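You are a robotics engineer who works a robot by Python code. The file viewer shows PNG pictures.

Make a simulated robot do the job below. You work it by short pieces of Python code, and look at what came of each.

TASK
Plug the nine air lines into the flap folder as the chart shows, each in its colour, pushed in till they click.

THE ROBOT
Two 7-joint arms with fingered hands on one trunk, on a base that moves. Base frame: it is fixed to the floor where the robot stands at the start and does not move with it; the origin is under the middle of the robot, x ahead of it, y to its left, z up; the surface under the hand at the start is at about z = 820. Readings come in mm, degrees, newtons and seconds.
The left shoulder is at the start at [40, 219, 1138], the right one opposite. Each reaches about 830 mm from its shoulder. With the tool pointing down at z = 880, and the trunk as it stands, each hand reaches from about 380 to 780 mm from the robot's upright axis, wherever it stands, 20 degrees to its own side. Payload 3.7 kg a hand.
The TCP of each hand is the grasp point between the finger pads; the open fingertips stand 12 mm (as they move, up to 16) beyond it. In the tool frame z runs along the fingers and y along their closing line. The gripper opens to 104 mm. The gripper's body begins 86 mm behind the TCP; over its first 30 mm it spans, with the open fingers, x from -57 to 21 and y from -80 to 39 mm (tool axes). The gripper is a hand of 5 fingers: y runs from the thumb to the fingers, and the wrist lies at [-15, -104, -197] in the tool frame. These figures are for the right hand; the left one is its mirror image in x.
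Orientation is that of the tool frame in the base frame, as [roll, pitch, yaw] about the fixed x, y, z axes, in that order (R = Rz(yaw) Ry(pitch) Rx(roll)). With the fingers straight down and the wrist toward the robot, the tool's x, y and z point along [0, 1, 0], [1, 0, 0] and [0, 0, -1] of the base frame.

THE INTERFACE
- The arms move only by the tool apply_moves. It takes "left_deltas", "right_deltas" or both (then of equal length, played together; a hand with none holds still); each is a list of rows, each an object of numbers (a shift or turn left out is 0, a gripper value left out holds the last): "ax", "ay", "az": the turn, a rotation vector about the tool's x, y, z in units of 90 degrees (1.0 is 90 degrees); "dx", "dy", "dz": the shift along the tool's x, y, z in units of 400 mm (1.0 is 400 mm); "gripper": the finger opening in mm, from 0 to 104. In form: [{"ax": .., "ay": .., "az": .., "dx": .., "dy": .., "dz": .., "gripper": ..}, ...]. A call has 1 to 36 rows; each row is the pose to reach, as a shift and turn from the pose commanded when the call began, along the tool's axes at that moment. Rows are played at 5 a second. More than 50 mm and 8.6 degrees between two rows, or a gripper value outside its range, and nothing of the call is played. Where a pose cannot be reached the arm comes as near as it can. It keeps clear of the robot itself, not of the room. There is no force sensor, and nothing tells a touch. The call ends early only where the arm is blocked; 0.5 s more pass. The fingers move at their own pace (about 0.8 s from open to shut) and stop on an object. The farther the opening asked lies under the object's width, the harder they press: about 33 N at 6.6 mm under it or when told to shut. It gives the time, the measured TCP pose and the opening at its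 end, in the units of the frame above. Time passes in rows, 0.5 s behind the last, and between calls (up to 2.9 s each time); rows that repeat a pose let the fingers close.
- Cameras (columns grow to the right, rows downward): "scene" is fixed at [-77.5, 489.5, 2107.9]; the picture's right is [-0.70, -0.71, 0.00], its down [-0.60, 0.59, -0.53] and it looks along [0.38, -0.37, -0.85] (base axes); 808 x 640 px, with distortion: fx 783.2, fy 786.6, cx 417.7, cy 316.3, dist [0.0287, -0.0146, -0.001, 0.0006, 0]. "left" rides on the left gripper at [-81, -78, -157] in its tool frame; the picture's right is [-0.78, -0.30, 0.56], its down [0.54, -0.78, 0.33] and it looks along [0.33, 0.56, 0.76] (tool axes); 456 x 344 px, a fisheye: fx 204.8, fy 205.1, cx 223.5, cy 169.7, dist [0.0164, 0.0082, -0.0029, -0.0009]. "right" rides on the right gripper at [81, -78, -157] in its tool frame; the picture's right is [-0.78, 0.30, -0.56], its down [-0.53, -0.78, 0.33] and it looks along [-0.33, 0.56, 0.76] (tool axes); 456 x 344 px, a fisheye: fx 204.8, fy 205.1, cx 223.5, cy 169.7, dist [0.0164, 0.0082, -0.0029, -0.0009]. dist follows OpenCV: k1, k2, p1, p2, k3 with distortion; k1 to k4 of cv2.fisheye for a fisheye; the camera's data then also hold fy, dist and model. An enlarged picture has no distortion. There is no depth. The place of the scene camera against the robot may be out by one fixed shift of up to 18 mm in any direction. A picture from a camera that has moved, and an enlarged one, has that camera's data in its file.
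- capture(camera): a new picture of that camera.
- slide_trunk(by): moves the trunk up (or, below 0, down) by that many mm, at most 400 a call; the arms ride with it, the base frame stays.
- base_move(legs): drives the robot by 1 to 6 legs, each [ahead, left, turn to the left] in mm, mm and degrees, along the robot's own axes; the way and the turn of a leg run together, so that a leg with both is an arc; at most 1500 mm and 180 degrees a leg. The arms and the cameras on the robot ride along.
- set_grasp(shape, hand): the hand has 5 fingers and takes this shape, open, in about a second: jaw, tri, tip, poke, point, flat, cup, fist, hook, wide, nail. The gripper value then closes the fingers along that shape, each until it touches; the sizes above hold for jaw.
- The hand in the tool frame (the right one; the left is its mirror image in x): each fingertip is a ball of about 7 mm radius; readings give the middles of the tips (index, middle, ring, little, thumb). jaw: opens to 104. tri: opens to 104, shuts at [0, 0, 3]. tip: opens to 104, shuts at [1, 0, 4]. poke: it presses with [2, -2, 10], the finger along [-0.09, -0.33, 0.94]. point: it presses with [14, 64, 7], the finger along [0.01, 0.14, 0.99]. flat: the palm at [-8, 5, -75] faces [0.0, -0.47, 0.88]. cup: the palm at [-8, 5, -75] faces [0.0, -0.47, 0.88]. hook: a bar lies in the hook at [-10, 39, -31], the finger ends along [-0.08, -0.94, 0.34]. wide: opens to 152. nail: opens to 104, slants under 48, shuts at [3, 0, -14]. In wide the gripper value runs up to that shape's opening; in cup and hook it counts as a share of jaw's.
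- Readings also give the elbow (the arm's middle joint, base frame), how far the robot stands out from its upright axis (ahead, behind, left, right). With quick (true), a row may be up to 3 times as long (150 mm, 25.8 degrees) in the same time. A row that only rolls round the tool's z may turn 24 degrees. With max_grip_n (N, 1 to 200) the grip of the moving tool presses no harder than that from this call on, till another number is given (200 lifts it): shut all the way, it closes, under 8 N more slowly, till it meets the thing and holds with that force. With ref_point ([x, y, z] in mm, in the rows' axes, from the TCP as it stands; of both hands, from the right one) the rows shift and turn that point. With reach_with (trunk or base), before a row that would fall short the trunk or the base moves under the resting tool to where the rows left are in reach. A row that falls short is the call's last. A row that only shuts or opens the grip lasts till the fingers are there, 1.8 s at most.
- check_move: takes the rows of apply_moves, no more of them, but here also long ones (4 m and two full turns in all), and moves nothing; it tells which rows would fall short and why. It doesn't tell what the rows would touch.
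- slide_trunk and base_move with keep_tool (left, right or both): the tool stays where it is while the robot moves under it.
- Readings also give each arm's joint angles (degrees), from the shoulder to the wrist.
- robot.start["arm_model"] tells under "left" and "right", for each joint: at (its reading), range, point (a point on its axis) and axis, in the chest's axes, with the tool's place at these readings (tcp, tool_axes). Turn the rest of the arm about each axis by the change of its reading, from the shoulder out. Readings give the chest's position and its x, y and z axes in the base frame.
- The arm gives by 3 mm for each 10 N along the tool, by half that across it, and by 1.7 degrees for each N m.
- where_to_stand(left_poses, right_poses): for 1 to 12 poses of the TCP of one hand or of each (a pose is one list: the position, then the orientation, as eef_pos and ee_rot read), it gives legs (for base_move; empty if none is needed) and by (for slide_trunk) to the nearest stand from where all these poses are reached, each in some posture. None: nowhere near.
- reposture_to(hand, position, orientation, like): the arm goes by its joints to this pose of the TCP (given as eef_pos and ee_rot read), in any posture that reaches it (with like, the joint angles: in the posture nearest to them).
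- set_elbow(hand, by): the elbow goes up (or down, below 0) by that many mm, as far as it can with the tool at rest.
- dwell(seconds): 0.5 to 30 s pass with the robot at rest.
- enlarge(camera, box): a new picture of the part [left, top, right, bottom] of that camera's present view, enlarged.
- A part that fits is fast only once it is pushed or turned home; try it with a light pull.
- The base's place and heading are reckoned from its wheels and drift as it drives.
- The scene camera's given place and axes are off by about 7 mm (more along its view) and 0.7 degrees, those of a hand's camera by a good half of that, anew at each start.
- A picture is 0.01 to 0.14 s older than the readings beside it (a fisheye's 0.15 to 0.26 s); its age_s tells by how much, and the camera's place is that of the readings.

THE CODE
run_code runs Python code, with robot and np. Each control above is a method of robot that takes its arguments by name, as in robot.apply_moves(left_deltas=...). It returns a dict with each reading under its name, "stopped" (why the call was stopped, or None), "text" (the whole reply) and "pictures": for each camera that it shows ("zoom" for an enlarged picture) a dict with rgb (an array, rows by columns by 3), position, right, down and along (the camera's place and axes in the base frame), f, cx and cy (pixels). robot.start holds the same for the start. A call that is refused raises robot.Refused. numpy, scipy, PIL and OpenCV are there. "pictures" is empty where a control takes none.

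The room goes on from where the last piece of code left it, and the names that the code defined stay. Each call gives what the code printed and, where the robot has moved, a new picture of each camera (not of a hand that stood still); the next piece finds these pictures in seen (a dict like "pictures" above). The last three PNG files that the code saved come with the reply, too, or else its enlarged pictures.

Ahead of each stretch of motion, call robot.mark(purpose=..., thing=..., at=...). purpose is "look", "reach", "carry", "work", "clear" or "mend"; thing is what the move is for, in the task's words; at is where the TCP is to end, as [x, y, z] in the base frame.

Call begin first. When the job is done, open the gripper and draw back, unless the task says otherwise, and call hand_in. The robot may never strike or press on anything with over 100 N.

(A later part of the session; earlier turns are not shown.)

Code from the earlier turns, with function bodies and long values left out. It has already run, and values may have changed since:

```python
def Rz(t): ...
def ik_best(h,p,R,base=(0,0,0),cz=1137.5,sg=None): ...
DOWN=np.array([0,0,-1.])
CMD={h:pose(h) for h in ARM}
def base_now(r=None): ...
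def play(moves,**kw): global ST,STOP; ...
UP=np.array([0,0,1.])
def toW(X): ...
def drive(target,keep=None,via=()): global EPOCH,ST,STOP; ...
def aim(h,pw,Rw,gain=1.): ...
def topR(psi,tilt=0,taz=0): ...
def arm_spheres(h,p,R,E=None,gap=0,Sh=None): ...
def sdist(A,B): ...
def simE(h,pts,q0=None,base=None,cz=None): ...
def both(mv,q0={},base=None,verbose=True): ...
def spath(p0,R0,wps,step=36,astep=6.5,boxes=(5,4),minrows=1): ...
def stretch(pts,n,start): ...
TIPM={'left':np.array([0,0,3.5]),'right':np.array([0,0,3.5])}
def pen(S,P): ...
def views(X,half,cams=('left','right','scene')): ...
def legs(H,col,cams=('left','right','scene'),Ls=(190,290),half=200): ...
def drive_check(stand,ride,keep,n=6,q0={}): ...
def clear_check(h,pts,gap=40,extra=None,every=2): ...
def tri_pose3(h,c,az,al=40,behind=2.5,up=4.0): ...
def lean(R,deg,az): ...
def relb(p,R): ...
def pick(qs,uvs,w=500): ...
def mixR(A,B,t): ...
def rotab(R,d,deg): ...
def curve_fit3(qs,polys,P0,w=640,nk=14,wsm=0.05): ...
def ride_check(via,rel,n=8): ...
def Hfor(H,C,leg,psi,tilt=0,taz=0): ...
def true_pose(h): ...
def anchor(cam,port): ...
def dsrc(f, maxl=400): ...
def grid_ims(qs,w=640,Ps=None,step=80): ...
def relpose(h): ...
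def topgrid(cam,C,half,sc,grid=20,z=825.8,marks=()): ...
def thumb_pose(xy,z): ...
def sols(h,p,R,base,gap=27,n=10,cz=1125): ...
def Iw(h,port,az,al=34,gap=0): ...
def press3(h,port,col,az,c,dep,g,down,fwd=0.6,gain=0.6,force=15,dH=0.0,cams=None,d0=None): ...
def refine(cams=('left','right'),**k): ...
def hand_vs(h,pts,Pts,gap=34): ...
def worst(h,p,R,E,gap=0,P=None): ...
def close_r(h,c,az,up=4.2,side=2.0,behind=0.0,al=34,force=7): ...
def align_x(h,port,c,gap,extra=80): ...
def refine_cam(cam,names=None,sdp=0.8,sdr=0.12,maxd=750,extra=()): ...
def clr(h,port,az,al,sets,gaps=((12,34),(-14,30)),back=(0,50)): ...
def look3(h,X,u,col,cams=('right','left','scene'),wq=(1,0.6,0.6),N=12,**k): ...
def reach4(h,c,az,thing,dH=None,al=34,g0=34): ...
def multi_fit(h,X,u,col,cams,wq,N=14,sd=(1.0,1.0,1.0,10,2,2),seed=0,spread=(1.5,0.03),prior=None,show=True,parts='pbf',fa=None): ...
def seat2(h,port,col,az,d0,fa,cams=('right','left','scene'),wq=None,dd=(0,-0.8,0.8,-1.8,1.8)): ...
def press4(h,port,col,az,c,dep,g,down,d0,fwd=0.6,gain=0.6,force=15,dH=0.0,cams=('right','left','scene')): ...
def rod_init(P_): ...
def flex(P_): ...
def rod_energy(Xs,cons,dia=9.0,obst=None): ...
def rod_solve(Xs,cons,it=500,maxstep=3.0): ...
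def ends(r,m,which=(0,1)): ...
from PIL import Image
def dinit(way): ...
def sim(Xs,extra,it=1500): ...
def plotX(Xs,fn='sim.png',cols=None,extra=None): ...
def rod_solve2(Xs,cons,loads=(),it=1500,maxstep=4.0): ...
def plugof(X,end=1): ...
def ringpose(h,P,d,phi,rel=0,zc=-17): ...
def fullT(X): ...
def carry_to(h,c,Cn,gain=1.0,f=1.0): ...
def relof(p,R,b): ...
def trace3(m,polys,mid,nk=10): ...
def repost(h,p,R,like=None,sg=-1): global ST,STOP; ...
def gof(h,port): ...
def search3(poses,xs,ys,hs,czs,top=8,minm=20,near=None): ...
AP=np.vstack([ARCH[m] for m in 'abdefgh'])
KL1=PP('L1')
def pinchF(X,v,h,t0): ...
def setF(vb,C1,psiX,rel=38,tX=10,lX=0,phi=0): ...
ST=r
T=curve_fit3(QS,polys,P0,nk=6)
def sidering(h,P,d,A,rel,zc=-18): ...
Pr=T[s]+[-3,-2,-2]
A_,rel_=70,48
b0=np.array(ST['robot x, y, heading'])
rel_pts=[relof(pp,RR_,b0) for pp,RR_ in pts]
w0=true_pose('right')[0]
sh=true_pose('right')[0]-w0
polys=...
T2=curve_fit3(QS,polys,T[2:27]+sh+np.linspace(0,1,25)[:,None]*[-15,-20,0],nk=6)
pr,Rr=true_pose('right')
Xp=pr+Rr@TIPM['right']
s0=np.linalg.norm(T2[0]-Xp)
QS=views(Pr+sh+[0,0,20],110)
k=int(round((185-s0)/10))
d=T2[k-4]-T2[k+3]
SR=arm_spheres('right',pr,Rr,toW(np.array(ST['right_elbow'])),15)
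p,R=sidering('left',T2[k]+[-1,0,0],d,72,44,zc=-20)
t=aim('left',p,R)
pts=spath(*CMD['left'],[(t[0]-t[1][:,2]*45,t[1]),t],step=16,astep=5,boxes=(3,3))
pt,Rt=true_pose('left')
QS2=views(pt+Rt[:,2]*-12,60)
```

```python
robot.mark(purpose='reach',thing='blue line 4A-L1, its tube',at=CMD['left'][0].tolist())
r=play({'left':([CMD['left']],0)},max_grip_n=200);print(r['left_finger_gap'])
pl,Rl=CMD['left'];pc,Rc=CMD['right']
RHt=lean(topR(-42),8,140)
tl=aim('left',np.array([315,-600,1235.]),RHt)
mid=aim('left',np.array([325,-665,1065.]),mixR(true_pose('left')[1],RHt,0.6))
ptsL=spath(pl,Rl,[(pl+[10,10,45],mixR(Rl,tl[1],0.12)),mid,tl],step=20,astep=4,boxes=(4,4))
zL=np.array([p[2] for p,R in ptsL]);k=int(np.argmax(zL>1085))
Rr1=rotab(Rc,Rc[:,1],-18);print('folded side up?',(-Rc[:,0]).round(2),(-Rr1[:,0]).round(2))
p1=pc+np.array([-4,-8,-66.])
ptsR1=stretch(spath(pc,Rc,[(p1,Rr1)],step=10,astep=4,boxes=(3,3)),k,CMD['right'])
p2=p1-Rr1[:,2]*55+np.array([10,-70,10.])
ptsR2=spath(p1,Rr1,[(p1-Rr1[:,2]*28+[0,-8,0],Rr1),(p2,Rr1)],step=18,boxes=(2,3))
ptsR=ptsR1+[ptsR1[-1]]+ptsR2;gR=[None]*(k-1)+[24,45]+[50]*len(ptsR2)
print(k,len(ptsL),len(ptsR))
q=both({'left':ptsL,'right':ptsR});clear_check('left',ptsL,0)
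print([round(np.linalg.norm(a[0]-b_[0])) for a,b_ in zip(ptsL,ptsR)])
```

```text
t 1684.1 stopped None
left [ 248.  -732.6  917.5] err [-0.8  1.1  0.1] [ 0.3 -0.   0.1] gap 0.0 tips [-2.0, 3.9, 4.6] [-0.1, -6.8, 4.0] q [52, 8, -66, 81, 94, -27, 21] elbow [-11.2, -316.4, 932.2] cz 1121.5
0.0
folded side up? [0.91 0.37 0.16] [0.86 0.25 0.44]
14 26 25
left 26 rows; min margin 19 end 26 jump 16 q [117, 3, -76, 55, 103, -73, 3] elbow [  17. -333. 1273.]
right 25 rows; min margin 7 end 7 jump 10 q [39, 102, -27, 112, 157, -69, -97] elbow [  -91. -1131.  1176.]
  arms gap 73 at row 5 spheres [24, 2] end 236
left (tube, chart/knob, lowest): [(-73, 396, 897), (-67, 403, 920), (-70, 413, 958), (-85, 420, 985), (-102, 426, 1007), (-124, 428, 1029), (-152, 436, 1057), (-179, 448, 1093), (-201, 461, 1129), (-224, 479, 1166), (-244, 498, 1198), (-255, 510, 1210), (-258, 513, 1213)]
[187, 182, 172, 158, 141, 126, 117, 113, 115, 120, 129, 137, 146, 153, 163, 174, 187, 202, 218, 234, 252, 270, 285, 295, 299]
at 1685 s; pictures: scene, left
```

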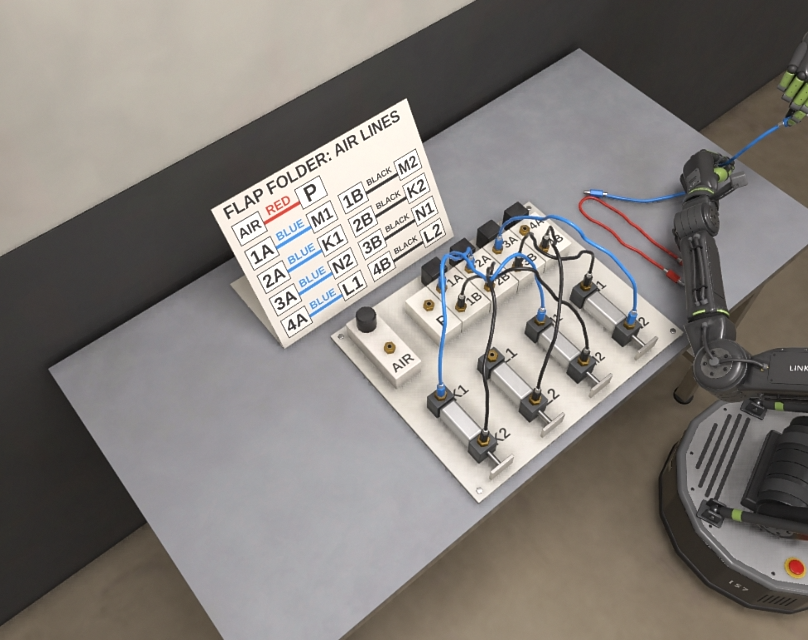

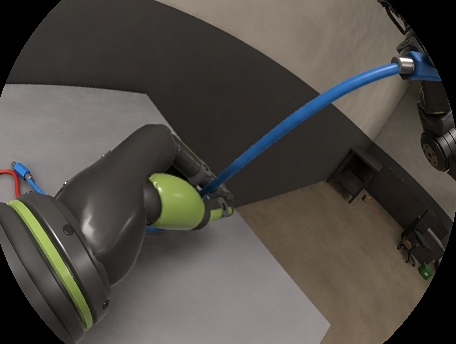

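```python
Rr2=rotab(mixR(Rr1,Rc,0.6),UP,-22);p2=p1-Rr1[:,2]*45+np.array([20,-75,5.])
ptsR2=spath(p1,Rr1,[(p1-Rr1[:,2]*28+[0,-8,0],Rr1),(p2,Rr2)],step=18,astep=5,boxes=(2,3))
ptsR=ptsR1+[ptsR1[-1]]+ptsR2;gR=[None]*(k-1)+[24,45]+[50]*len(ptsR2)
q=both({'left':ptsL,'right':ptsR})
robot.mark(purpose='carry',thing='blue line 4A-L1',at=tl[0].tolist())
play({'left':(ptsL,None),'right':(ptsR,gR)})
r=robot.set_grasp(shape='tri',hand='right');ST=r
pt,Rt=true_pose('left')
QS=views(pt+[-30,-30,-140],200)
Image.fromarray(grid_ims(QS)).save('t.png');print(pt,ST['left_fingertips'])
```

```text
left 26 rows; min margin 19 end 26 jump 16 q [117, 3, -76, 55, 103, -73, 3] elbow [  17. -333. 1273.]
right 25 rows; min margin 14 end 14 jump 18 q [41, 104, -29, 116, 150, -57, -75] elbow [ -104. -1131.  1187.]
  arms gap 73 at row 5 spheres [24, 2] end 232
t 1690.3 stopped None
left [ 299.4 -599.3 1235.2] err [0.5 0.6 1.7] [ 0.1 -0.2  0.2] gap 0.0 tips [-4.5, -12.2, -3.4] [7.1, 10.1, -2.2] q [112, 3, -65, 58, 92, -78, 4] elbow [28.7, -330.5, 1252.7] cz 1125.2
right [ 185.4 -825.6 1068.7] err [ 0.1  1.4 -1.7] [-0.1  0.   0. ] gap 49.6 tips [-0.1, 32.3, 3.8] [-0.5, -32.9, 3.8] q [85, 96, -66, 118, 137, -63, -63] elbow [-84.9, -1137.8, 1135.9] cz 1125.2
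[ 315.55201499 -600.41425058 1235.87355705] [[-4.5, -12.2, -3.4], [9.3, -1.8, -58.6], [25.1, -3.8, -64.2], [37.3, -4.9, -69.7], [7.1, 10.1, -2.2]]
at 1692 s; pictures: scene, right, left, t.png
```

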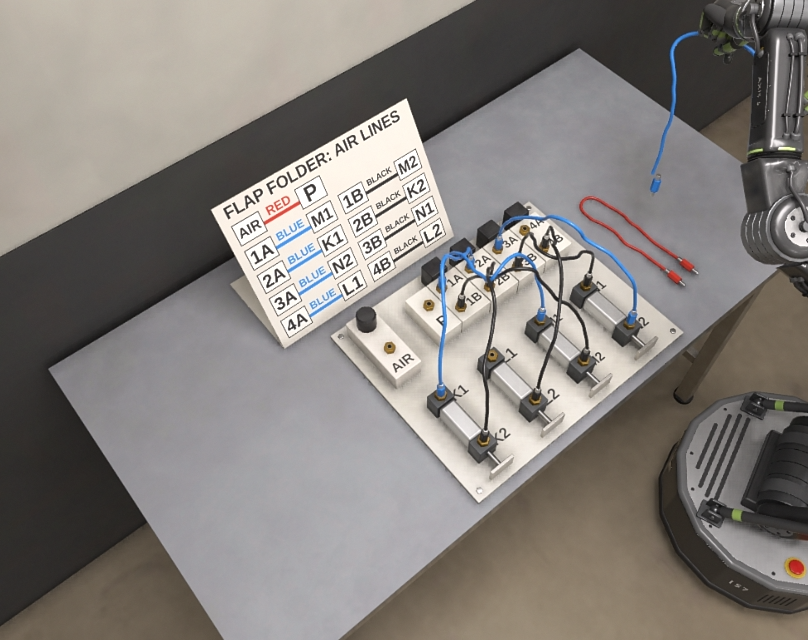

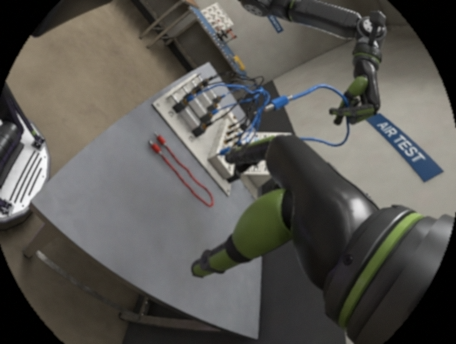

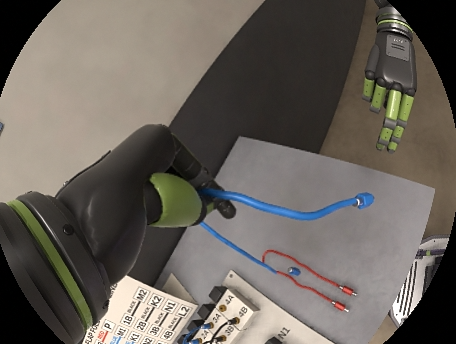

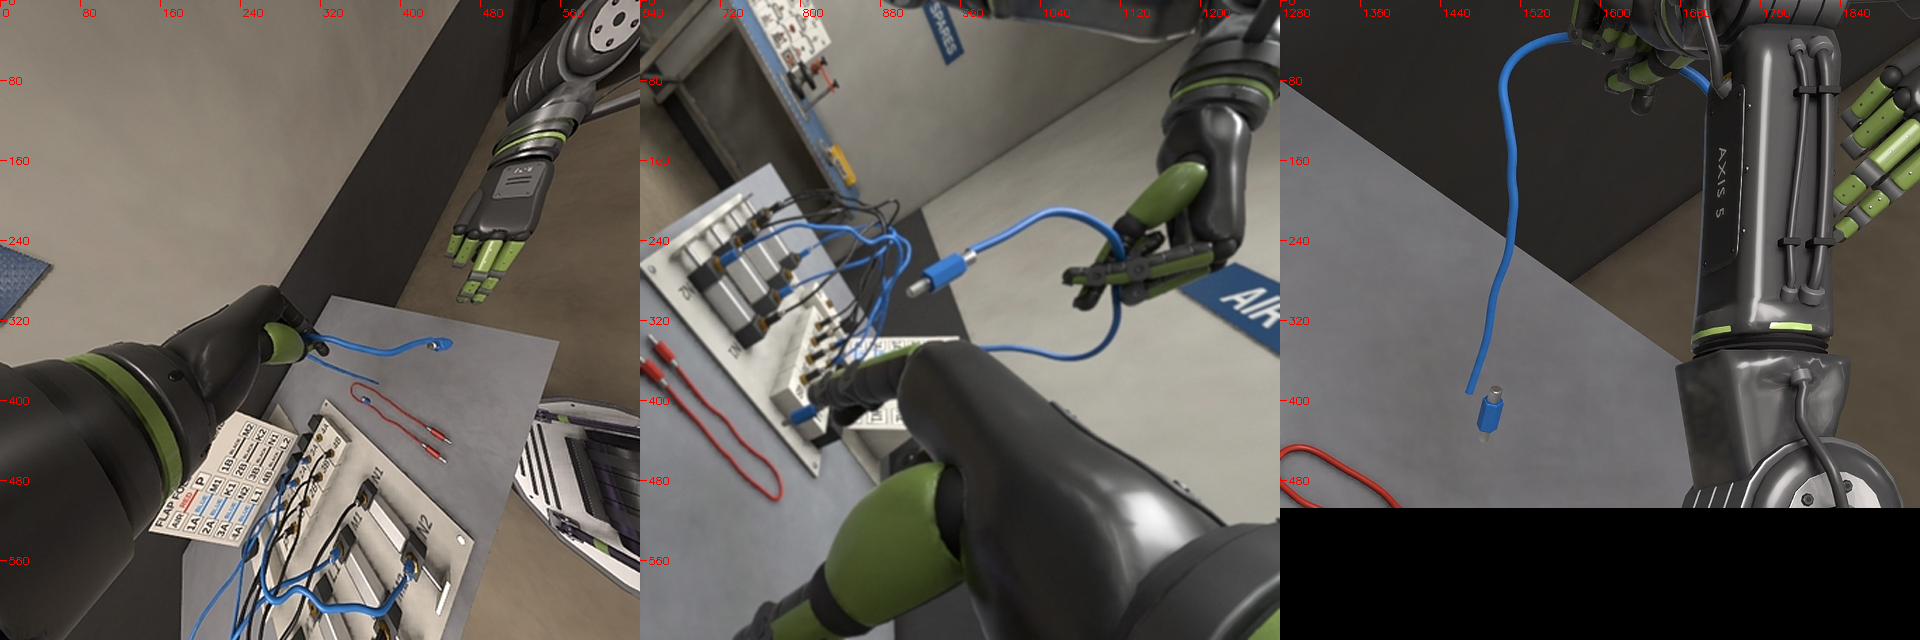

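```python
QS=views(pt+[-30,-30,-170],140)
Image.fromarray(grid_ims(QS)).save('t.png')
STAND=(-235,-60,0);PORT='L1';AZ=140;AL=40
_,pI,RI=Iw('right','L1',AZ,AL,12)
m,Q_,E_=ik_best('right',pI,RI,STAND,sg=-1);print(m,Q_.round(),E_.round(),pI.round(),RI.round(2))
b=base_now()[0];pc,Rc=CMD['right'];pr0,Rr0=relof(pc,Rc,b);print(pr0.round(),Rr0.round(2))
RWr=relof(pI,RI,STAND)[1]
for P_,f_ in (([440,-230,1060.],0.5),([440,-200,1060.],0.7),([450,-170,1060.],1.0)):
    relR=(np.array(P_),mixR(Rr0,RWr,f_));tR=relb(*relR)
    ptsR=spath(pc,Rc,[tR],step=26,astep=5.5)
    O=simE('right',ptsR);Rb=Rz(np.radians(STAND[2]))
    p2=(np.r_[STAND[:2],0]+Rb@relR[0],Rb@relR[1])
    print(f_,round(min(o[2] for o in O)),O[-1][0].round(),p2[0].round())
```

```text
38.176453860492586 [  93.   18. -106.  106.   27.  -77.   37.] [ 114. -354. 1147.] [319. -83. 929.] [[-0.49  0.64  0.59]
 [ 0.41  0.77 -0.49]
 [-0.77 -0.   -0.64]]
[ 364. -302. 1070.] [[-0.92  0.18  0.34]
 [ 0.27  0.93  0.24]
 [-0.28  0.31 -0.91]]
0.5 14 [ 53.  67. -24. 130.  79. -72. -20.] [ 205. -290. 1060.]
0.7 7 [ 65.  60. -38. 137.  62. -82.  -5.] [ 205. -260. 1060.]
1.0 3 [  66.   39.  -44.  139.   36. -108.   -2.] [ 215. -230. 1060.]
at 1696 s; pictures: t.png
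```

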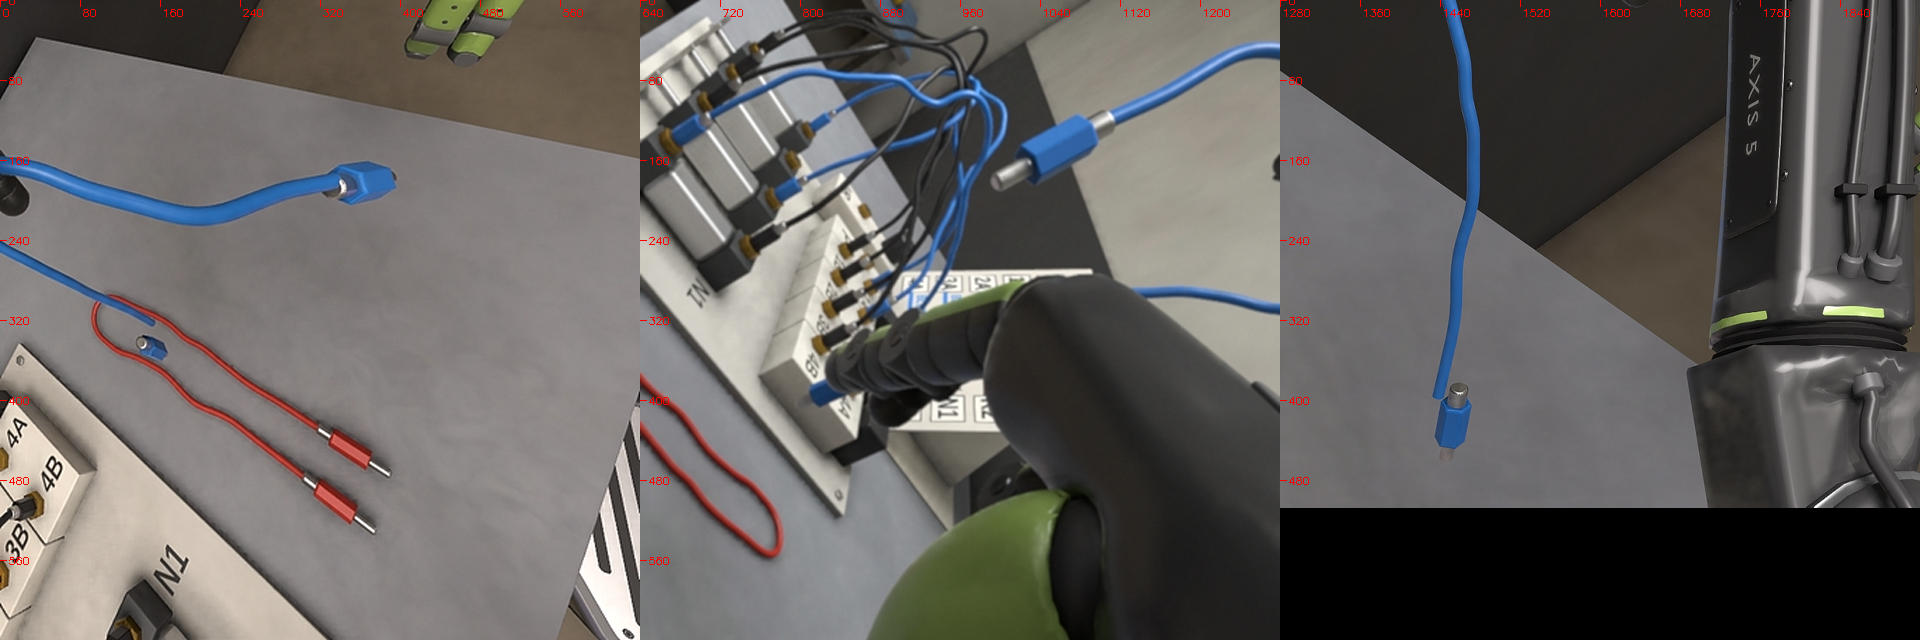

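```python
Xl_=pick(QS,[(152,348),(822,392),(1453,425)],w=640);Xs_=pick(QS,[(366,183),(1058,148),None],w=640)
H='left';RH0=Rt.copy();PSI0=np.degrees(np.arctan2(Rt[1,1],Rt[0,1]));OFF={'long':Xl_-pt,'short':Xs_-pt};print(PSI0,OFF)
Cg=KL1+np.array([-8,4,27+40])
pHw,RHw=Hfor('left',Cg,'long',-15);relL=relof(pHw,RHw,STAND)
pG,RG=tri_pose3('right',(Cg,DOWN),AZ,AL,0,3.9);relR=relof(pG-RG[:,2]*72,RG,STAND)
print(relL[0].round(),relR[0].round())
tL=relb(*relL);tR=relb(*relR)
ptsL=spath(*CMD['left'],[tL],step=10,astep=2.5,boxes=(7,6))
ptsR=spath(pc,Rc,[(pc*0.45+tR[0]*0.55+[20,0,-45],mixR(Rc,tR[1],0.55)),tR],step=20,astep=4.5)
q=both({'right':ptsR,'left':ptsL});clear_check('right',ptsR,40)
n=max(len(ptsL),len(ptsR));o=[]
for i in range(n):
    pl_,Rl_=ptsL[min(i,len(ptsL)-1)];p,R=ptsR[min(i,len(ptsR)-1)];Qz=Rl_@CMD['left'][1].T
    S=arm_spheres('right',p,R,None,40)
    o.append((round(-pen(S,np.array([pl_+Qz@OFF['long']+UP*z for z in range(-27,260,10)])).max()),round(-pen(S,np.array([pl_+Qz@OFF['short']+UP*z for z in range(-27,60,10)])).max())))
print(o[::2])
VIA=[(-440,-560,4),(-445,-40,0),(-390,62,0)]
ride_check(VIA+[STAND],{'left':relL,'right':relR},n=8)
```

```text
picked [ 316.2 -559.4  972.7] [19.6 13.1 17.1]
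picked [ 211.  -663.3 1155.2] [2.4 2.4]
-42.01754251212458 {'long': array([   0.68120951,   41.00555127, -263.15348093]), 'short': array([-104.59146396,  -62.85467444,  -80.69249331])}
[ 566.  -59. 1214.] [ 504.   16. 1004.]
right 26 rows; min margin 10 end 12 jump 51 q [73, 9, -71, 112, 18, -103, 10] elbow [ 154. -780. 1040.]
left 28 rows; min margin 24 end 24 jump 3 q [109, 2, -64, 65, 63, -91, 44] elbow [  34. -333. 1239.]
  arms gap 92 at row 27 spheres [32, 23] end 92
right (tube, chart/knob, lowest): [(-475, 659, 1049), (-461, 645, 1040), (-432, 617, 1024), (-397, 582, 1006), (-358, 546, 990), (-317, 511, 958), (-275, 479, 944), (-233, 451, 933), (-192, 426, 923), (-154, 405, 944), (-125, 392, 969), (-111, 387, 981), (-107, 386, 980)]
[(248, 115), (241, 108), (222, 89), (194, 63), (162, 49), (130, 25), (98, 8), (70, 26), (49, 55), (34, 97), (36, 137), (48, 165), (52, 175), (52, 176)]
(-440, -560, 4) {'left': [284, 287, 292, 299, 308, 318, 329, 341], 'long': [186, 192, 203, 210, 212, 217, 226, 238], 'short': [306, 309, 315, 322, 330, 335, 343, 353], 'right': [102, 103, 108, 118, 131, 147, 165, 185]}
(-445, -40, 0) {'left': [341, 291, 249, 215, 193, 189, 182, 183], 'long': [238, 175, 118, 83, 96, 97, 116, 109], 'short': [353, 303, 262, 232, 205, 183, 186, 201], 'right': [185, 143, 122, 121, 137, 137, 137, 156]}
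(-390, 62, 0) {'left': [183, 178, 175, 173, 172, 172, 174, 177], 'long': [109, 104, 101, 102, 101, 88, 76, 67], 'short': [201, 191, 181, 171, 163, 155, 149, 145], 'right': [156, 147, 138, 130, 123, 119, 116, 116]}
(-235, -60, 0) {'left': [177, 154, 131, 112, 96, 86, 82, 76], 'long': [67, 49, 41, 46, 41, 33, 27, 5], 'short': [145, 124, 106, 91, 76, 62, 50, 43], 'right': [116, 90, 64, 39, 17, 0, -4, -1]}
at 1696 s; pictures: none, as the robot has not moved
```

```python
import inspect
names=[k for k,v in globals().items() if callable(v) and getattr(v,'__module__',None)==both.__module__ and not k.startswith('_')]
print(len(names)); print(names)
for f in [both,play,drive,drive_check,ride_check,Hfor,tri_pose3,look3,reach4]:
    try: print(dsrc(f))
    except Exception as e: print(f,e)
```

```text
[] 0 [] ()/1 ()/8
  ARM get_iter h swap m0 swap get_iter for_iter ->('h', 'h'); ('O', 'h') [] -1 [] 0 [] map_add jump_backward end_for swap ->h; RET
  swap
  swap ->h; reraise
  swap
  swap ->v; ->h; reraise
  swap
  swap ->h; reraise
  swap
  swap ->i; reraise
  swap
  swap ->x; reraise
  swap
  swap ->x; reraise
  swap
  swap ->h; reraise
None
play (moves, **kw)
  max <code> make_function moves .values ()/0 get_iter ()/0 ()/1 ->n; m0 ->mv;
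  moves .items ()/0 get_iter for_iter unpack_sequenc ->h; unpack_sequenc ->('pts', 'g');
  hasattr g '__len__' ()/2 to_bool pop_jump_if_fa list g ()/1 jump_forward g l1 len pts ()/1 * ->g;
  list pts ()/1 pts -1 [] l1 n len pts ()/1 - * + ('g', 'g') -1 [] l1 n len g ()/1 - * + t2 ('mv', 'h') store_subscr jump_backward
  end_for
  int np .ceil n 36 / ()/1 ()/1 ->nch; int np .ceil ('n', 'nch') / ()/1 ()/1 ->per;
  range 0 ('n', 'per') ()/3 get_iter for_iter ->i;
  robot .apply_moves () m0 mv .items ()/0 get_iter h v swap m0 swap get_iter for_iter unpack_sequenc ->('h', 'v'); h '_deltas' + rows_of ('h', 'v') 0 [] ('i', 'i') per + binary_slice v 1 [] ('i', 'i') per + binary_slice ()/3 map_add jump_backward end_for swap ->v; ->h; dict_merge kw dict_merge ()/1 ->r;
  r ->ST; STOP 1 += ->STOP;
  mv .items ()/0 get_iter for_iter unpack_sequenc ->('h', 'v'); v 0 [] ('i', 'i') per + binary_slice -1 [] CMD h store_subscr jump_backward end_for
  mv get_iter h swap l0 swap get_iter for_iter ->h; np .linalg .norm pose h ()/1 0 [] CMD h [] 0 [] - ()/1 TOL bool(>) pop_jump_if_tr jump_backward h list_append jump_backward end_for ->bad; ->h;
  r 'stopped' [] to_bool pop_jump_if_tr bad to_bool pop_jump_if_tr jump_backward
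  print '!!' r 'text' [] ()/2 brief ('r', 'mv') ()/2
  mv get_iter for_iter ->h; pose h ()/1 CMD h store_subscr jump_backward end_for
  RuntimeError 'move stopped' ()/1 raise_varargs
  end_for
  brief r mv ()/2 r RET
  swap
  swap ->v; ->h; reraise
  swap
  swap ->h; reraise
None
drive (target, keep=None, via=())
  np .array ST 'robot x, y, heading' [] ()/1 ->b; epT EPOCH ()/1 unpack_sequenc ->('Re', 't'); toW b 0 [] b 1 [] 0 l3 ()/1 None 2 binary_slice ->('w', 'b'); 2 [] EP EPOCH [] 2 [] + ->hd; l0 ->legs;
  list via ()/1 target l1 + get_iter for_iter ->g;
  np .array g None 2 binary_slice ()/1 w - ->('d', 'g'); 2 [] hd - ->dh; np .radians dh ()/1 ->th;
  Rz np .radians hd ()/1 neg ()/1 None 2 s2 None 2 s2 t2 [] d @ ->dl;
  abs th ()/1 0.0001 bool(>) pop_jump_if_fa
  np .array np .sin th ()/1 np .cos th ()/1 1 - l2 1 np .cos th ()/1 - np .sin th ()/1 l2 l2 ()/1 th / ->M; np .linalg .solve ('M', 'dl') ()/2 ->dl;
  legs .append float dl 0 [] ()/1 float dl 1 [] ()/1 float dh ()/1 l3 ()/1 np .array g None 2 binary_slice float ()/2 ->('w', 'g'); 2 [] ->hd; jump_backward
  end_for
  robot .base_move () 'legs' legs m1 keep to_bool pop_jump_if_fa 'keep_tool' keep m1 jump_forward m0 dict_merge ()/1 ->('r', 'r'); ->ST; STOP 1 += ->STOP;
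  np .array r 'robot x, y, heading' [] ()/1 ->b; epT EPOCH ()/1 ->old; EP EPOCH [] 2 [] ->a0; EPOCH 1 += ->EPOCH; b None 2 binary_slice .copy ()/0 EPC EPOCH store_subscr
  np .array b 0 [] b 1 [] 0 l3 ()/1 ->c; np .array l0 old 0 [] c @ old 1 [] + c - None 2 binary_slice list_extend a0 list_append ()/1 EP EPOCH store_subscr
  ARM get_iter for_iter ->h; pose h ()/1 CMD h store_subscr jump_backward end_for
  print 'legs' np .round legs 1 ()/2 .tolist ()/0 'now' b 'stopped' r 'stopped' [] 't' r 'time' [] ARM get_iter h swap l0 swap get_iter for_iter ->h; h pose h ()/1 0 [] .round ()/0 .tolist ()/0 t2 list_append jump_backward end_for swap ->h; ()/9 r RET
  swap
  swap ->h; reraise
None
drive_check (stand, ride, keep, n=6, q0={})
  base_now ()/0 0 [] ->b0; np .vstack ARCH get_iter m swap l0 swap get_iter for_iter ->m; LINES m [] 0 [] DONE contains_op pop_jump_if_tr jump_backward ARCH m [] list_append jump_backward end_for swap ->m; ()/1 ->AP;
  np .linspace 0 1 n ()/3 get_iter for_iter ->t;
  b0 np .array stand ()/1 b0 - t * + ->b; Rz np .radians b 2 [] b0 2 [] - ()/1 ()/1 ->Rb; m0 ->S; l0 ->o;
  list ride .items ()/0 ()/1 list keep .items ()/0 ()/1 + get_iter for_iter unpack_sequenc ->h; unpack_sequenc ->('p', 'R');
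  ('h', 'ride') contains_op pop_jump_if_fa np .r_ b None 2 binary_slice 0 t2 [] ('Rb', 'p') np .r_ b0 None 2 binary_slice 0 t2 [] - @ + ->('p', 'Rb'); R @ ->R;
  ik_best ('h', 'p') ('R', 'b') -1 ('sg',) ()/5 unpack_sequenc ->m; ->Q; ->E; arm_spheres ('h', 'p') R E 40 ()/5 ('S', 'h') store_subscr ('o', 'h') p .round ()/0 'm' round m ()/1 'arch' round pen ('S', 'h') [] AP ()/2 .max ()/0 ()/1 'st' round static_gap ('S', 'h') [] ()/1 ()/1 l8 += ->o; jump_backward
  end_for
  print b .round ()/0 l1 o list_extend 'arms' list_append round sdist S 'left' [] S 'right' [] ()/2 0 [] ()/1 list_append ()/6 ()/0 jump_backward
  end_for RETNone
  swap
  swap ->m; reraise
None
ride_check (via, rel, n=8)
  base_now ()/0 0 [] ->b; np .vstack ARCH get_iter m swap l0 swap get_iter for_iter ->m; LINES m [] 0 [] DONE contains_op pop_jump_if_tr jump_backward ARCH m [] list_append jump_backward end_for swap ->m; ()/1 ->AP;
  via get_iter for_iter ->g;
  m0 ->o;
  np .linspace 0 1 n ()/3 get_iter for_iter ->t;
  b np .array g ()/1 b - t * + ->bb; Rz np .radians bb 2 [] ()/1 ()/1 ->Rb;
  rel .items ()/0 get_iter for_iter unpack_sequenc ->h; unpack_sequenc ->('p', 'R');
  np .r_ bb None 2 binary_slice 0 t2 [] ('Rb', 'p') @ + ->('pw', 'Rb'); R @ ->Rw; ik_best ('h', 'pw') ('Rw', 'bb') -1 ('sg',) ()/5 unpack_sequenc ->m; ->Q; ->E; arm_spheres ('h', 'pw') Rw E 30 ()/5 ->S; o .setdefault h l0 ()/2 .append round pen S AP ()/2 .max ()/0 neg ()/1 ()/1
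  h H bool(==) pop_jump_if_tr jump_backward OFF to_bool pop_jump_if_tr jump_backward
  np .arctan2 Rw (1, 1) [] Rw (0, 1) [] ()/2 np .arctan2 RH0 (1, 1) [] RH0 (0, 1) [] ()/2 - ->a;
  OFF get_iter for_iter ->leg;
  pw Rz a ()/1 OFF leg [] @ + ->c_; np .vstack c_ 27 UP * - c_ np .linspace 0 1 25 ()/3 None None s2 None t2 [] pw c_ - * + l2 ()/1 ->Xs; o .setdefault leg l0 ()/2 .append round np .linalg .norm Xs None None s2 None t2 [] AP None [] - 2 ('axis',) ()/2 .min ()/0 ()/1 ()/1 jump_backward
  end_for jump_backward
  end_for jump_backward
  end_for
  print ('g', 'o') ()/2 np .array g float ()/2 ->b; jump_backward
  end_for RETNone
  swap
  swap ->m; reraise
None
Hfor (H, C, leg, psi, tilt=0, taz=0)
  Rz np .radians psi PSI0 - ()/1 ()/1 ->('Q', 'C'); Q OFF leg [] @ - lean Q RH0 @ ('tilt', 'taz') ()/3 t2 RET
None
tri_pose3 (h, c, az, al=40, behind=2.5, up=4.0)
  c 1 [] ->u; hv az ()/1 neg ->('D', 'D'); ('D', 'u') @ u * - ->('D', 'D'); np .linalg .norm D ()/1 /= ->D; ori h 'A' ('u', 'D') al ()/5 ->R;
  c 0 [] ('up', 'u') * - ('behind', 'D') * - R TRIM h [] @ - R t2 RET
None
look3 (h, X, u, col, cams=('right', 'left', 'scene'), wq=(1, 0.6, 0.6), N=12, **k)
  refine cams ()/1 multi_fit ('h', 'X') ('u', 'col') cams list wq ()/1 t6 'N' N m1 k dict_merge ()/1 ->c; intri ('h', 'c') ()/2 report PORT c AZ ()/3 c RET
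None
reach4 (h, c, az, thing, dH=None, al=34, g0=34)
  epT EPOCH ()/1 unpack_sequenc ->('Re', '_'); dH pop_jump_if_no c jump_forward c 0 [] dH + t1 tuple c 1 None binary_slice ()/1 + ->cn;
  aim h l1 tri_pose3 ('h', 'cn') ('az', 'al') 0.0 3.9 ()/6 list_extend ()/6 ()/0 ->t; CMD h [] unpack_sequenc ->('pc', 'Rc'); t 1 [] None None s2 2 t2 [] ->('z', 't'); 0 [] pc - z @ ->far;
  far 25 bool(>) pop_jump_if_fa t 0 [] ('z', 'far') * 0.55 * - t 1 [] t2 t l2 jump_forward t l1 ->wp;
  h path ('pc', 'Rc') wp 16 ('step',) ()/4 None t2 m1 ->mv;
  dH pop_jump_if_no
  OTHER h [] ->Hh; spath l0 CMD Hh [] list_extend CMD Hh [] 0 [] Re .T dH @ + CMD Hh [] 1 [] t2 l1 list_append ()/6 25 (4, 3) ('step', 'boxes') c2 ()/1 None t2 mv Hh store_subscr
  stretch mv h [] 0 [] max len mv Hh [] 0 [] ()/1 1 + len mv h [] 0 [] ()/1 ()/2 CMD h [] ()/3 None t2 mv h store_subscr
  mv h [] 0 [] list np .linspace g0 28 len mv h [] 0 [] ()/1 ()/3 ()/1 t2 mv h store_subscr
  robot .mark 'reach' ('thing', 't') 0 [] .tolist ()/0 ('purpose', 'thing', 'at') ()/3 play mv ()/1 settle 0.8 ()/1 cn RET
None
at 1696 s; pictures: none, as the robot has not moved
```

```python
import types
out=[]
for k,v in globals().items():
    if isinstance(v,types.FunctionType) and not k.startswith('_'):
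        try: out.append(k+str(inspect.signature(v)).replace(' ',''))
        except: pass
s=' | '.join(o[:140] for o in out); print(len(s)); print(s[:14000])
```

```text
rn_distances=True,return_indices=False,distances=None,indices=None) | samp(d,q,X) | plot3(g,name='a.png',lo=(100,150,800),hi=(600,650,1300)) | meas_lying(nm,cams,ims=None,rng=6,arng=10) | tri_pose(h,v,al=24,s0=-1.5,press=0.0,opt='A') | relocate(cams=('left','right'),ims=None,maxd=800) | drive(target,keep=None,via=()) | scD(D,q,x,offs) | colmap(q,col,sig) | ontable(Cc,Rr) | refine_cam(cam,names=None,sdp=0.8,sdr=0.12,maxd=750,extra=()) | true_pose(h) | aim(h,pw,Rw,gain=1.0) | tri_poseW(h,v,al=24,s0=-1.5,press=0.0) | held(h,col,cams=None,al0=(22,),show=True,init=None,w=520,gain=1.0,sd=(1.5,1.5,1.5,10,5,4),mask=None,ypri=0.01) | plug_pose(h,port,az,gap,tilt=(0,0)) | WB(p,R) | slerp(A,B,t) | settle(s=0.5) | camlow(h,pts) | lying_fit(nm,col,cams=('scene',),g=None,ims=None,zsd=1.0,h=None,sd=(2,2,1,10,3,4)) | logheld(tag,cams=('left',),init=None,h='left',col='blue',gain=1.5) | port_gap(port,col,cam,hmask=None,d0=11,show=None,gain=1.3) | toBoard(X) | fit_click(q,uv_tip,uv_rear,col,zs,h=None,pri=None,sd=(3,3,3,10,5,5)) | tri_at(h,C,u,al,s0=-2.0,bias=-1.0,opt='A',roll=0.0,floor=None) | descend(pc,Rc,h,zs,d=array([0.,0.,1.])) | skel(qa,qb,lo,hi,col='blue',st=2.5,ta=1.2,tb=0.9) | topR(psi,tilt=0,taz=0) | hand_spheres(h,gap=0) | arm_spheres(h,p,R,E=None,gap=0,Sh=None) | sdist(A,B) | simE(h,pts,q0=None,base=None,cz=None) | both(mv,q0={},base=None,verbose=True) | fit_hang(X,col,cams,h=None,u0=array([0.,0.,-1.]),half=44,sd=(1.5,1.5,1.5,15,7,7),rolls=(0,20,40),gain=1.0,prior=None,rng=16,top=1,show='t.pn | cmask(q,col) | coarse_find(qs,X,col,u=array([0.,0.,-1.]),rng=18,st=1.5,top=3) | flataz(c) | blob(cam,X,col,half=30) |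 spath(p0,R0,wps,step=36,astep=6.5,boxes=(5,4),minrows=1) | stretch(pts,n,start) | pinch_pose(h,C,az,al=40,u=array([0.,0.,-1.]),up=3.0,beyond=0.0) | inpinch(h,c,tag='') | hinge_point(h,c) | align_targets(h,port,c,gap,az,al=40,Leff=167,dH=None) | report(port,c,az) | cam_in_tool(h) | shift_both(h,ds,gI=0,withH=True,gH=None,**kw) | refine(cams=('left','right'),**k) | px(X) | look_seat(port,col,h,az,d0,cams=('left','right'),show='t.png') | grip_pose(h,port,az,al=40,height=26) | lower_in(H,e,u,extra=9,shift=6,nlat=8) | approach(h,c,col,az,al=40,g0=42,thing='plug',cams=('left','right'),gain=1.0) | close_on(h,c,col,az,cams=('left','right'),gain=1.0,force=15) | finger_balls(h) | enter(h,port,c,depth=7.0,withH=True) | rolled(h,pose0,az,ang,d) | tri_close(h,port,c,above=6.0,g=(70,40,20,0)) | tri_push(h,port,depth,over=12.0,withH=True) | seat_state(h,port,col,az,d0,cams=None,gain=1.0,c0=None) | nudge(h,c,g,dep,gain=1.3,down=0.0,cap_=4.0,rows=2) | pull_release(h,base_err=array([0.,0.,0.]),pull=3.5,gopen=34) | arch_model(n) | pen(S,P) | static_gap(S) | I_spheres(h,port,az,al=42,fore=True) | port_cost(port,done,h) | lru_cache(maxsize=128,typed=False) | tube_mask(q,col) | fit_tube(P0,qs,col,its=(14,8,4,2),ends=(5,5),wsm=6.0) | draw_tube(qs,Ps,w=600) | recost(m) | table(order,hands,done0='a') | trace(q,col,C,az,L=520,step=8,z=825.8000000000001) | margins(poses,base,cz=1137.5) | stand_search(poses,xs=range(-180,41,40),ys=range(-400,301,50),hs=range(-45,46,15),top=8,near=None) | Ipose(h,port,az,al=42,up=20) | nail_target(h,T,i,sign=1) | look_tips(h,cams,half=40,gain=1.5,w=640,cen=(2,0,-10)) | f(h,c,az,thing,dH=None,al=34,g0=34) | handover_poses(X,v,P185,lift=150,toward=45,tX=30,tH=15,inside=20) | Hins(port,psi,dz=275,off=0) | rel_now(pw,Rw,stand) | top_pinch(X,v,h=0.0,psi_off=-90) | tube_cost(q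,col,thr=None) | march(P0,d0,qs,col,L=300,step=10,beam=150,wc=0.004,cap_=3.0,Ds=None,sig=None) | views(X,half,cams=('left','right','scene')) | cage_pose(H,T,s=195,step=10,rel=34,inside=22,lH=0,az=None,sl=None) | legs(H,col,cams=('left','right','scene'),Ls=(190,290),half=200) | Hover(H,port,leg,psi,gap=12,tilt=0) | drive_check(stand,ride,keep,n=6,q0={}) | clear_check(h,pts,gap=40,extra=None,every=2) | wait_pose(h,port,az,al=42,back=50,gap=12) | hang_pts(pts,leg) | hang_check(pts,every=2) | still_fit(X,col,h,cams=('left','right'),u0=array([0.,0.,-1.]),rng=10,n=4,gain=1.0,tol=0.5,prior=None) | tri_pose3(h,c,az,al=40,behind=2.5,up=4.0) | intri(h,c) | close3(h,c,az,al=38,behind=0.3,up=3.2,force=7) | align3(h,port,c,gap,withH=True,gain=1.0,step=8,astep=4) | enter3(h,port,c,depth=7.5,withH=True) | regrip(h,port,az,al=40,behind=1.1,height=23.8,pre=0.0) | press_step(h,port,col,az,c,dep,g,down,fwd=0.0,gain=0.7,lg=1.0,rows=None,show=True,force=None) | firm(h,port,az,behind=1.1,height=23.8,side=-0.4) | handover_set(X,v,lift=185,toward=55,tX=30,near=0,lX=0,lH=0,l0=0) | lean(R,deg,az) | relb(p,R) | fit_arch(n,cams=('left','right','scene'),P0=None,half=230) | plane_of(q,pts) | by_eye(qs,polys,w=520,ref=0,rng=(60,1500)) | lift_line(H,psi,pH,lH=10) | on_ray(q,uv,X) | reach3(h,c,col,az,al=34,thing='plug',g0=34,dH=None,wq=None,cams=None) | fit_held(h,X,u0,col,cams=None,wq=None,show='t.png',prior=None,rolls=(0,20,40)) | rim_view(h,port,half=13,c=None) | pri(Cc,Rr) | upright(port,cam,sc=14) | seat_gap(port,cam,col,ims=None,sc=14) | tilt_pose3(h,c,az,al,behind=0.3,up=3.0) | press_home(h,port,col,az,c,dep,g) | resamp(P,st=10) | pick(qs,uvs,w=500) | hex_edges(K,cam,R,a0,hh,n=6) | brass(q) | hex_score(q,K,par,offs,sg) | best(n,h,done) | stand_search2(poses,xs=range(-180,81,40),ys=range(-100,501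,50),hs=range(-60,46,15),top=6,near=None) | pinchL(X,v,h=0.0,tilt=0,l0=0,flip=False) | best2(n,h,done) | ss(poses,top=3,near=None,xs=range(-420,61,40),ys=range(-700,401,50),hs=range(-45,46,15)) | mixR(A,B,t) | PP(p) | rotab(R,d,deg) | hset2(X,v,drag=0,side=0,yaw=0,phi=0,tX=30,lX=0,t0=0,lift=185,tA=None) | cageR(H,d,phi,rel=34) | hset3(X,v,C1,psiX,tX=20,t0=0,azT=None,sl=65,phi=0,lX=0) | curve_fit3(qs,polys,P0,w=640,nk=14,wsm=0.05) | cage2(H,T,s=200,phi=0,inside=22,rel=34) | HL(port,psi,dz=310,lH=10,off=(0,0,0),H='left') | e_(R) | ride_check(via,rel,n=8) | Hfor(H,C,leg,psi,tilt=0,taz=0) | draw_tips(h,cams,poses,half=34,w=750,gain=1.6,r=6.8,cen=(0,0,3)) | ferrule_view(c,cam,half=16,w=640,extra=()) | upr(c,fw=0.0,sd=0.0,az=None) | stand_clear(poses,xs,ys,hs,AP,top=5,near=None,minm=15) | outhand(h,ih,pr=None) | hand_for(h,ih,C,az,u=array([0.,0.,-1.])) | cageA(h,P,u,az,al=26,zc=-17) | tiltu(deg,az) | RA(h,az,al) | turn_to(a,b,gain=1.0) | place_by_H(H,c,G,u=array([0.,0.,-1.]),gain=1.15) | last_fix(cam) | bore_px(q,port,r=4.35) | anchor(cam,port) | press2(h,port,col,az,c,dep,g,down,fwd=0.6,gain=0.6,force=15,dH=0.0) | hset4(X,v,C1,psiX,tX=20,t0=0,dA=0,phi=20,lX=10,flip=False,s=195) | dsrc(f,maxl=400) | prof(h,pts,q0=None,base=None) | grid_ims(qs,w=640,Ps=None,step=80) | relpose(h) | topgrid(cam,C,half,sc,grid=20,z=825.8,marks=()) | thumb_pose(xy,z) | sols(h,p,R,base,gap=27,n=10,cz=1125) | Iw(h,port,az,al=34,gap=0) | press3(h,port,col,az,c,dep,g,down,fwd=0.6,gain=0.6,force=15,dH=0.0,cams=None,d0=None) | hand_vs(h,pts,Pts,gap=34) | worst(h,p,R,E,gap=0,P=None) | close_r(h,c,az,up=4.2,side=2.0,behind=0.0,al=34,force=7) | align_x(h,port,c,gap,extra=80) | multi_fit(h,X,u,col,cams,wq,N=14,sd=(1.0,1.0,1.0,10,2,2),seed=0,spread=(1.5,0.03),prior=None,show=True,parts='pbf',fa=None) | clr(h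,port,az,al,sets,gaps=((12,34),(-14,30)),back=(0,50)) | look3(h,X,u,col,cams=('right','left','scene'),wq=(1,0.6,0.6),N=12,**k) | reach4(h,c,az,thing,dH=None,al=34,g0=34) | seat2(h,port,col,az,d0,fa,cams=('right','left','scene'),wq=None,dd=(0,-0.8,0.8,-1.8,1.8)) | press4(h,port,col,az,c,dep,g,down,d0,fwd=0.6,gain=0.6,force=15,dH=0.0,cams=('right','left','scene')) | rod_init(P_) | flex(P_) | rod_energy(Xs,cons,dia=9.0,obst=None) | rod_solve(Xs,cons,it=500,maxstep=3.0) | ends(r,m,which=(0,1)) | dinit(way) | sim(Xs,extra,it=1500) | plotX(Xs,fn='sim.png',cols=None,extra=None) | rod_solve2(Xs,cons,loads=(),it=1500,maxstep=4.0) | plugof(X,end=1) | ringpose(h,P,d,phi,rel=0,zc=-17) | fullT(X) | carry_to(h,c,Cn,gain=1.0,f=1.0) | relof(p,R,b) | trace3(m,polys,mid,nk=10) | repost(h,p,R,like=None,sg=-1) | gof(h,port) | search3(poses,xs,ys,hs,czs,top=8,minm=20,near=None) | pinchF(X,v,h,t0) | setF(vb,C1,psiX,rel=38,tX=10,lX=0,phi=0) | sidering(h,P,d,A,rel,zc=-18)
at 1696 s; pictures: none, as the robot has not moved
```

```python
from PIL import Image
ims=[]
for cam in ('scene','left','right'):
    r=robot.capture(camera=cam); Image.fromarray(r['pictures'][cam]['rgb']).save(cam+'.png')
print(OFF, PSI0, base_now()[0], true_pose('left')[0], true_pose('right')[0])
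print(tL[0] if 'tL' in globals() else None, tR[0])
print(ST['text'][:1500])
```

```text
{'long': array([   0.68120951,   41.00555127, -263.15348093]), 'short': array([-104.59146396,  -62.85467444,  -80.69249331])} -42.01754251212458 [-240.9 -622.6   14.1] [ 315.55904481 -600.51059315 1235.99589581] [ 203.75016777 -828.01607785 1069.43149346]
[ 323.29756342 -542.69524432 1214.26297166] [ 244.17768079 -485.44774636 1003.60688437]
time: 1691.3
left_eef_pos: [299.0, -599.5, 1234.9]
left_ee_rot: [171.8, -0.2, 47.9]
left_finger_gap: 0.0
left_shape: tip
left_fingertips: [[-4.5, -12.2, -3.4], [9.3, -1.8, -58.6], [25.1, -3.8, -64.2], [37.3, -4.9, -69.7], [7.1, 10.1, -2.2]]
left_joint angles: [112.1, 3.0, -64.6, 57.7, 92.4, -78.3, 4.6]
left_elbow: [27.5, -333.2, 1252.4]
right_eef_pos: [185.2, -825.4, 1068.7]
right_ee_rot: [161.2, 16.2, 178.1]
right_finger_gap: 94.1
right_shape: tri
right_fingertips: [[7.5, 57.9, 2.5], [-7.9, 55.4, 3.7], [-24.7, -7.6, -54.9], [-35.9, -8.3, -61.2], [0.3, -58.9, 2.2]]
right_joint angles: [85.1, 96.2, -65.7, 117.9, 137.3, -62.6, -63.3]
right_elbow: [-84.9, -1137.8, 1135.9]
trunk travel left (down, up): [-360.0, 111.0]
robot x, y, heading: [-240.3, -623.9, 14.1]
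stands out: [585.0, 367.0, 293.0, 602.0]
chest position: [-236.6, -624.9, 1125.2]
chest axes: [[0.9701, 0.2425, -0.0014], [-0.2425, 0.9701, 0.0021], [0.0019, -0.0017, 1.0]]
at 1700 s; pictures: scene.png, left.png, right.png
```

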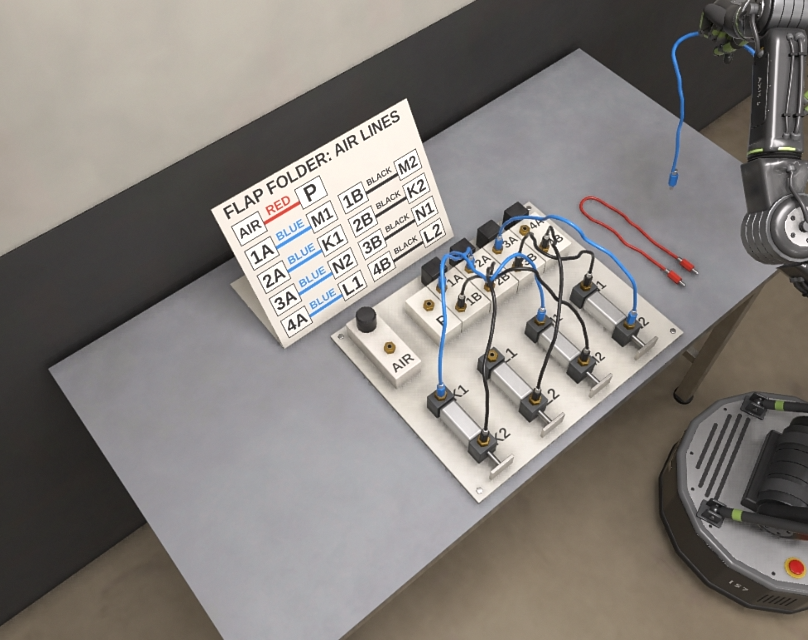

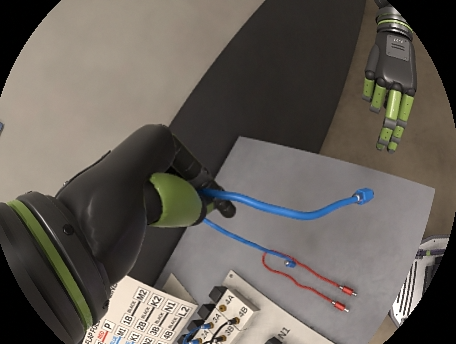

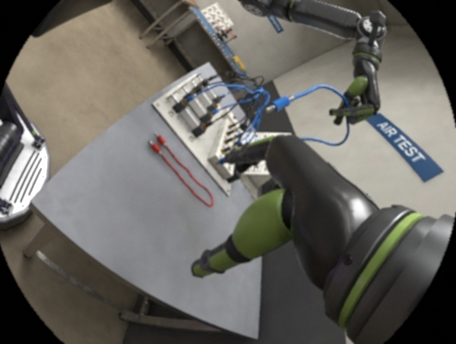

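```python
for f in [legs,both,repost,Iw,relof,clr]:
    dsrc(f)
```

```text
legs (H, col, cams=('left', 'right', 'scene'), Ls=(190, 290), half=200)
  true_pose H ()/1 unpack_sequenc ->('pt', 'Rt'); views pt UP 140 * - ('half', 'cams') ()/3 ->('qs', 'H'); 'right' bool(==) pop_jump_if_fa 1 jump_forward -1 ->('sx', 'pt'); Rt l0 (0, 0, -18) list_extend @ + ->X; l0 ->out;
  qs get_iter q swap l0 swap get_iter for_iter ->q; tube_cost ('q', 'col') ()/2 list_append jump_backward end_for ->Ds; ->q;
  zip (1, -1) Ls ()/2 get_iter for_iter unpack_sequenc ->('sg', 'L');
  Rt np .array ('sx', 'sg') * 0.8 * 0 sg 0 bool(>) pop_jump_if_fa 0.1 jump_forward 0.7 l3 ()/1 @ ->d; march ('X', 'd') 12 * + ('d', 'qs') ('col', 'L') Ds ('Ds',) ()/6 unpack_sequenc ->T; ->s; out .append T ()/1 jump_backward
  end_for
  ('out', 'qs') t2 RET
  swap
  swap ->q; reraise
both (mv, q0={}, base=None, verbose=True)
  max <code> make_function mv .values ()/0 get_iter ()/0 ()/1 ->n; ARM get_iter h swap m0 swap get_iter for_iter ->('h', 'h'); list mv .get h CMD h [] l1 ()/2 ()/1 map_add jump_backward end_for ->P; ->h; P .items ()/0 get_iter h v swap m0 swap get_iter for_iter unpack_sequenc ->('h', 'v'); ('h', 'v') v -1 [] l1 n len v ()/1 - * + map_add jump_backward end_for ->P; ->h; ->v;
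  ARM get_iter h swap m0 swap get_iter for_iter ->('h', 'h'); simE ('h', 'P') h [] q0 .get h ()/1 base ()/4 map_add jump_backward end_for ->O; ->h;
  range n ()/1 get_iter i swap l0 swap get_iter for_iter ->i; sdist arm_spheres 'left' l1 P 'left' [] i [] list_extend O 'left' [] i [] 1 [] list_append 30 list_append ()/6 ()/0 arm_spheres 'right' l1 P 'right' [] i [] list_extend O 'right' [] i [] 1 [] list_append 30 list_append ()/6 ()/0 ()/2 list_append jump_backward end_for ->d; ->i;
  int np .argmin d get_iter x swap l0 swap get_iter for_iter ->('x', 'x'); 0 [] list_append jump_backward end_for swap ->x; ()/1 ()/1 ->k;
  verbose to_bool pop_jump_if_fa
  mv get_iter for_iter ->h; print h len ('mv', 'h') [] ()/1 'rows; min margin' round min <code> make_function ('O', 'h') [] get_iter ()/0 ()/1 ()/1 'end' round ('O', 'h') [] -1 [] 2 [] ()/1 'jump' round max <code> make_function ('O', 'h') [] get_iter ()/0 ()/1 ()/1 'q' ('O', 'h') [] -1 [] 0 [] .round ()/0 .astype int ()/1 .tolist ()/0 'elbow' ('O', 'h') [] -1 [] 1 [] .round ()/0 ()/12 jump_backward end_for
  print '  arms gap' round ('d', 'k') [] 0 [] ()/1 'at row' k 'spheres' ('d', 'k') [] 1 [] get_iter x swap l0 swap get_iter for_iter ->x; int x ()/1 list_append jump_backward end_for swap ->x; 'end' round d -1 [] 0 [] ()/1 ()/8
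  ARM get_iter h swap m0 swap get_iter for_iter ->('h', 'h'); ('O', 'h') [] -1 [] 0 [] map_add jump_backward end_for swap ->h; RET
  swap
  swap ->h; reraise
  swap
  swap ->v; ->h; reraise
  swap
  swap ->h; reraise
  swap
  swap ->i; reraise
  swap
  swap ->x; reraise
  swap
  swap ->x; reraise
  swap
  swap ->h; reraise
repost (h, p, R, like=None, sg=-1)
  like pop_jump_if_no ik_best ('h', 'p') R base_now ()/0 0 [] sg ('sg',) ()/5 1 [] ->like;
  robot .reposture_to ('h', 'p') get_iter x swap l0 swap get_iter for_iter ->x; float x ()/1 list_append jump_backward end_for swap ->x; rpy R ()/1 get_iter x swap l0 swap get_iter for_iter ->x; float x ()/1 list_append jump_backward end_for swap ->x; like get_iter x swap l0 swap get_iter for_iter ->x; float x ()/1 list_append jump_backward end_for swap ->x; ('hand', 'position', 'orientation', 'like') ()/4 ->r;
  r ->ST; STOP 1 += ->STOP; np .array p float ()/2 R t2 CMD h store_subscr
  print ('h', 'r') 'stopped' [] r 'time' [] ('r', 'h') '_eef_pos' + [] ('r', 'h') '_joint angles' + [] ('r', 'h') '_elbow' + [] ()/6 RETNone
  swap
  swap ->x; reraise
  swap
  swap ->x; reraise
  swap
  swap ->x; reraise
Iw (h, port, az, al=34, gap=0)
  h t1 tri_pose3 h PP port ()/1 UP 27 gap + * + DOWN t2 ('az', 'al') 0 3.6 ()/6 + RET
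relof (p, R, b)
  Rz np .radians b 2 [] ()/1 ()/1 ->('Rb', 'Rb'); .T p np .r_ b None 2 binary_slice 0 t2 [] - @ Rb .T R @ t2 RET
clr (h, port, az, al, sets, gaps=((12, 34), (-14, 30)), back=(0, 50))
  m0 ->o;
  sets .items ()/0 get_iter for_iter unpack_sequenc ->('k', 'P_');
  ('P_', 'P_') None None s2 2 t2 [] 925 < [] ->('lo', 'P_'); P_ None None s2 2 t2 [] 925 >= [] ->hi; l0 ->a; l0 ->b;
  gaps get_iter for_iter unpack_sequenc ->('gap', 'op');
  back get_iter for_iter ->bk;
  Iw ('h', 'port') ('az', 'al') gap ('al', 'gap') ()/5 unpack_sequenc ->_; ->p_; ->R_; arm_spheres h p_ bk R_ None None s2 2 t2 [] * - R_ None op ()/5 ->S;
  a .append pen S lo ()/2 .max ()/0 neg 8 - ()/1 b .append pen S hi ()/2 .max ()/0 neg 3 - ()/1 jump_backward
  end_for jump_backward
  end_for
  round min a ()/1 ()/1 round min b ()/1 ()/1 t2 ('o', 'k') store_subscr jump_backward
  end_for
  o RET
at 1700 s; pictures: none, as the robot has not moved
```

```python
pt=true_pose('left')[0]
QS=views(pt+np.array([-20,0,-140.]),200)
Image.fromarray(grid_ims(QS)).save('t.png')
```

```text
at 1704 s; pictures: t.png
```

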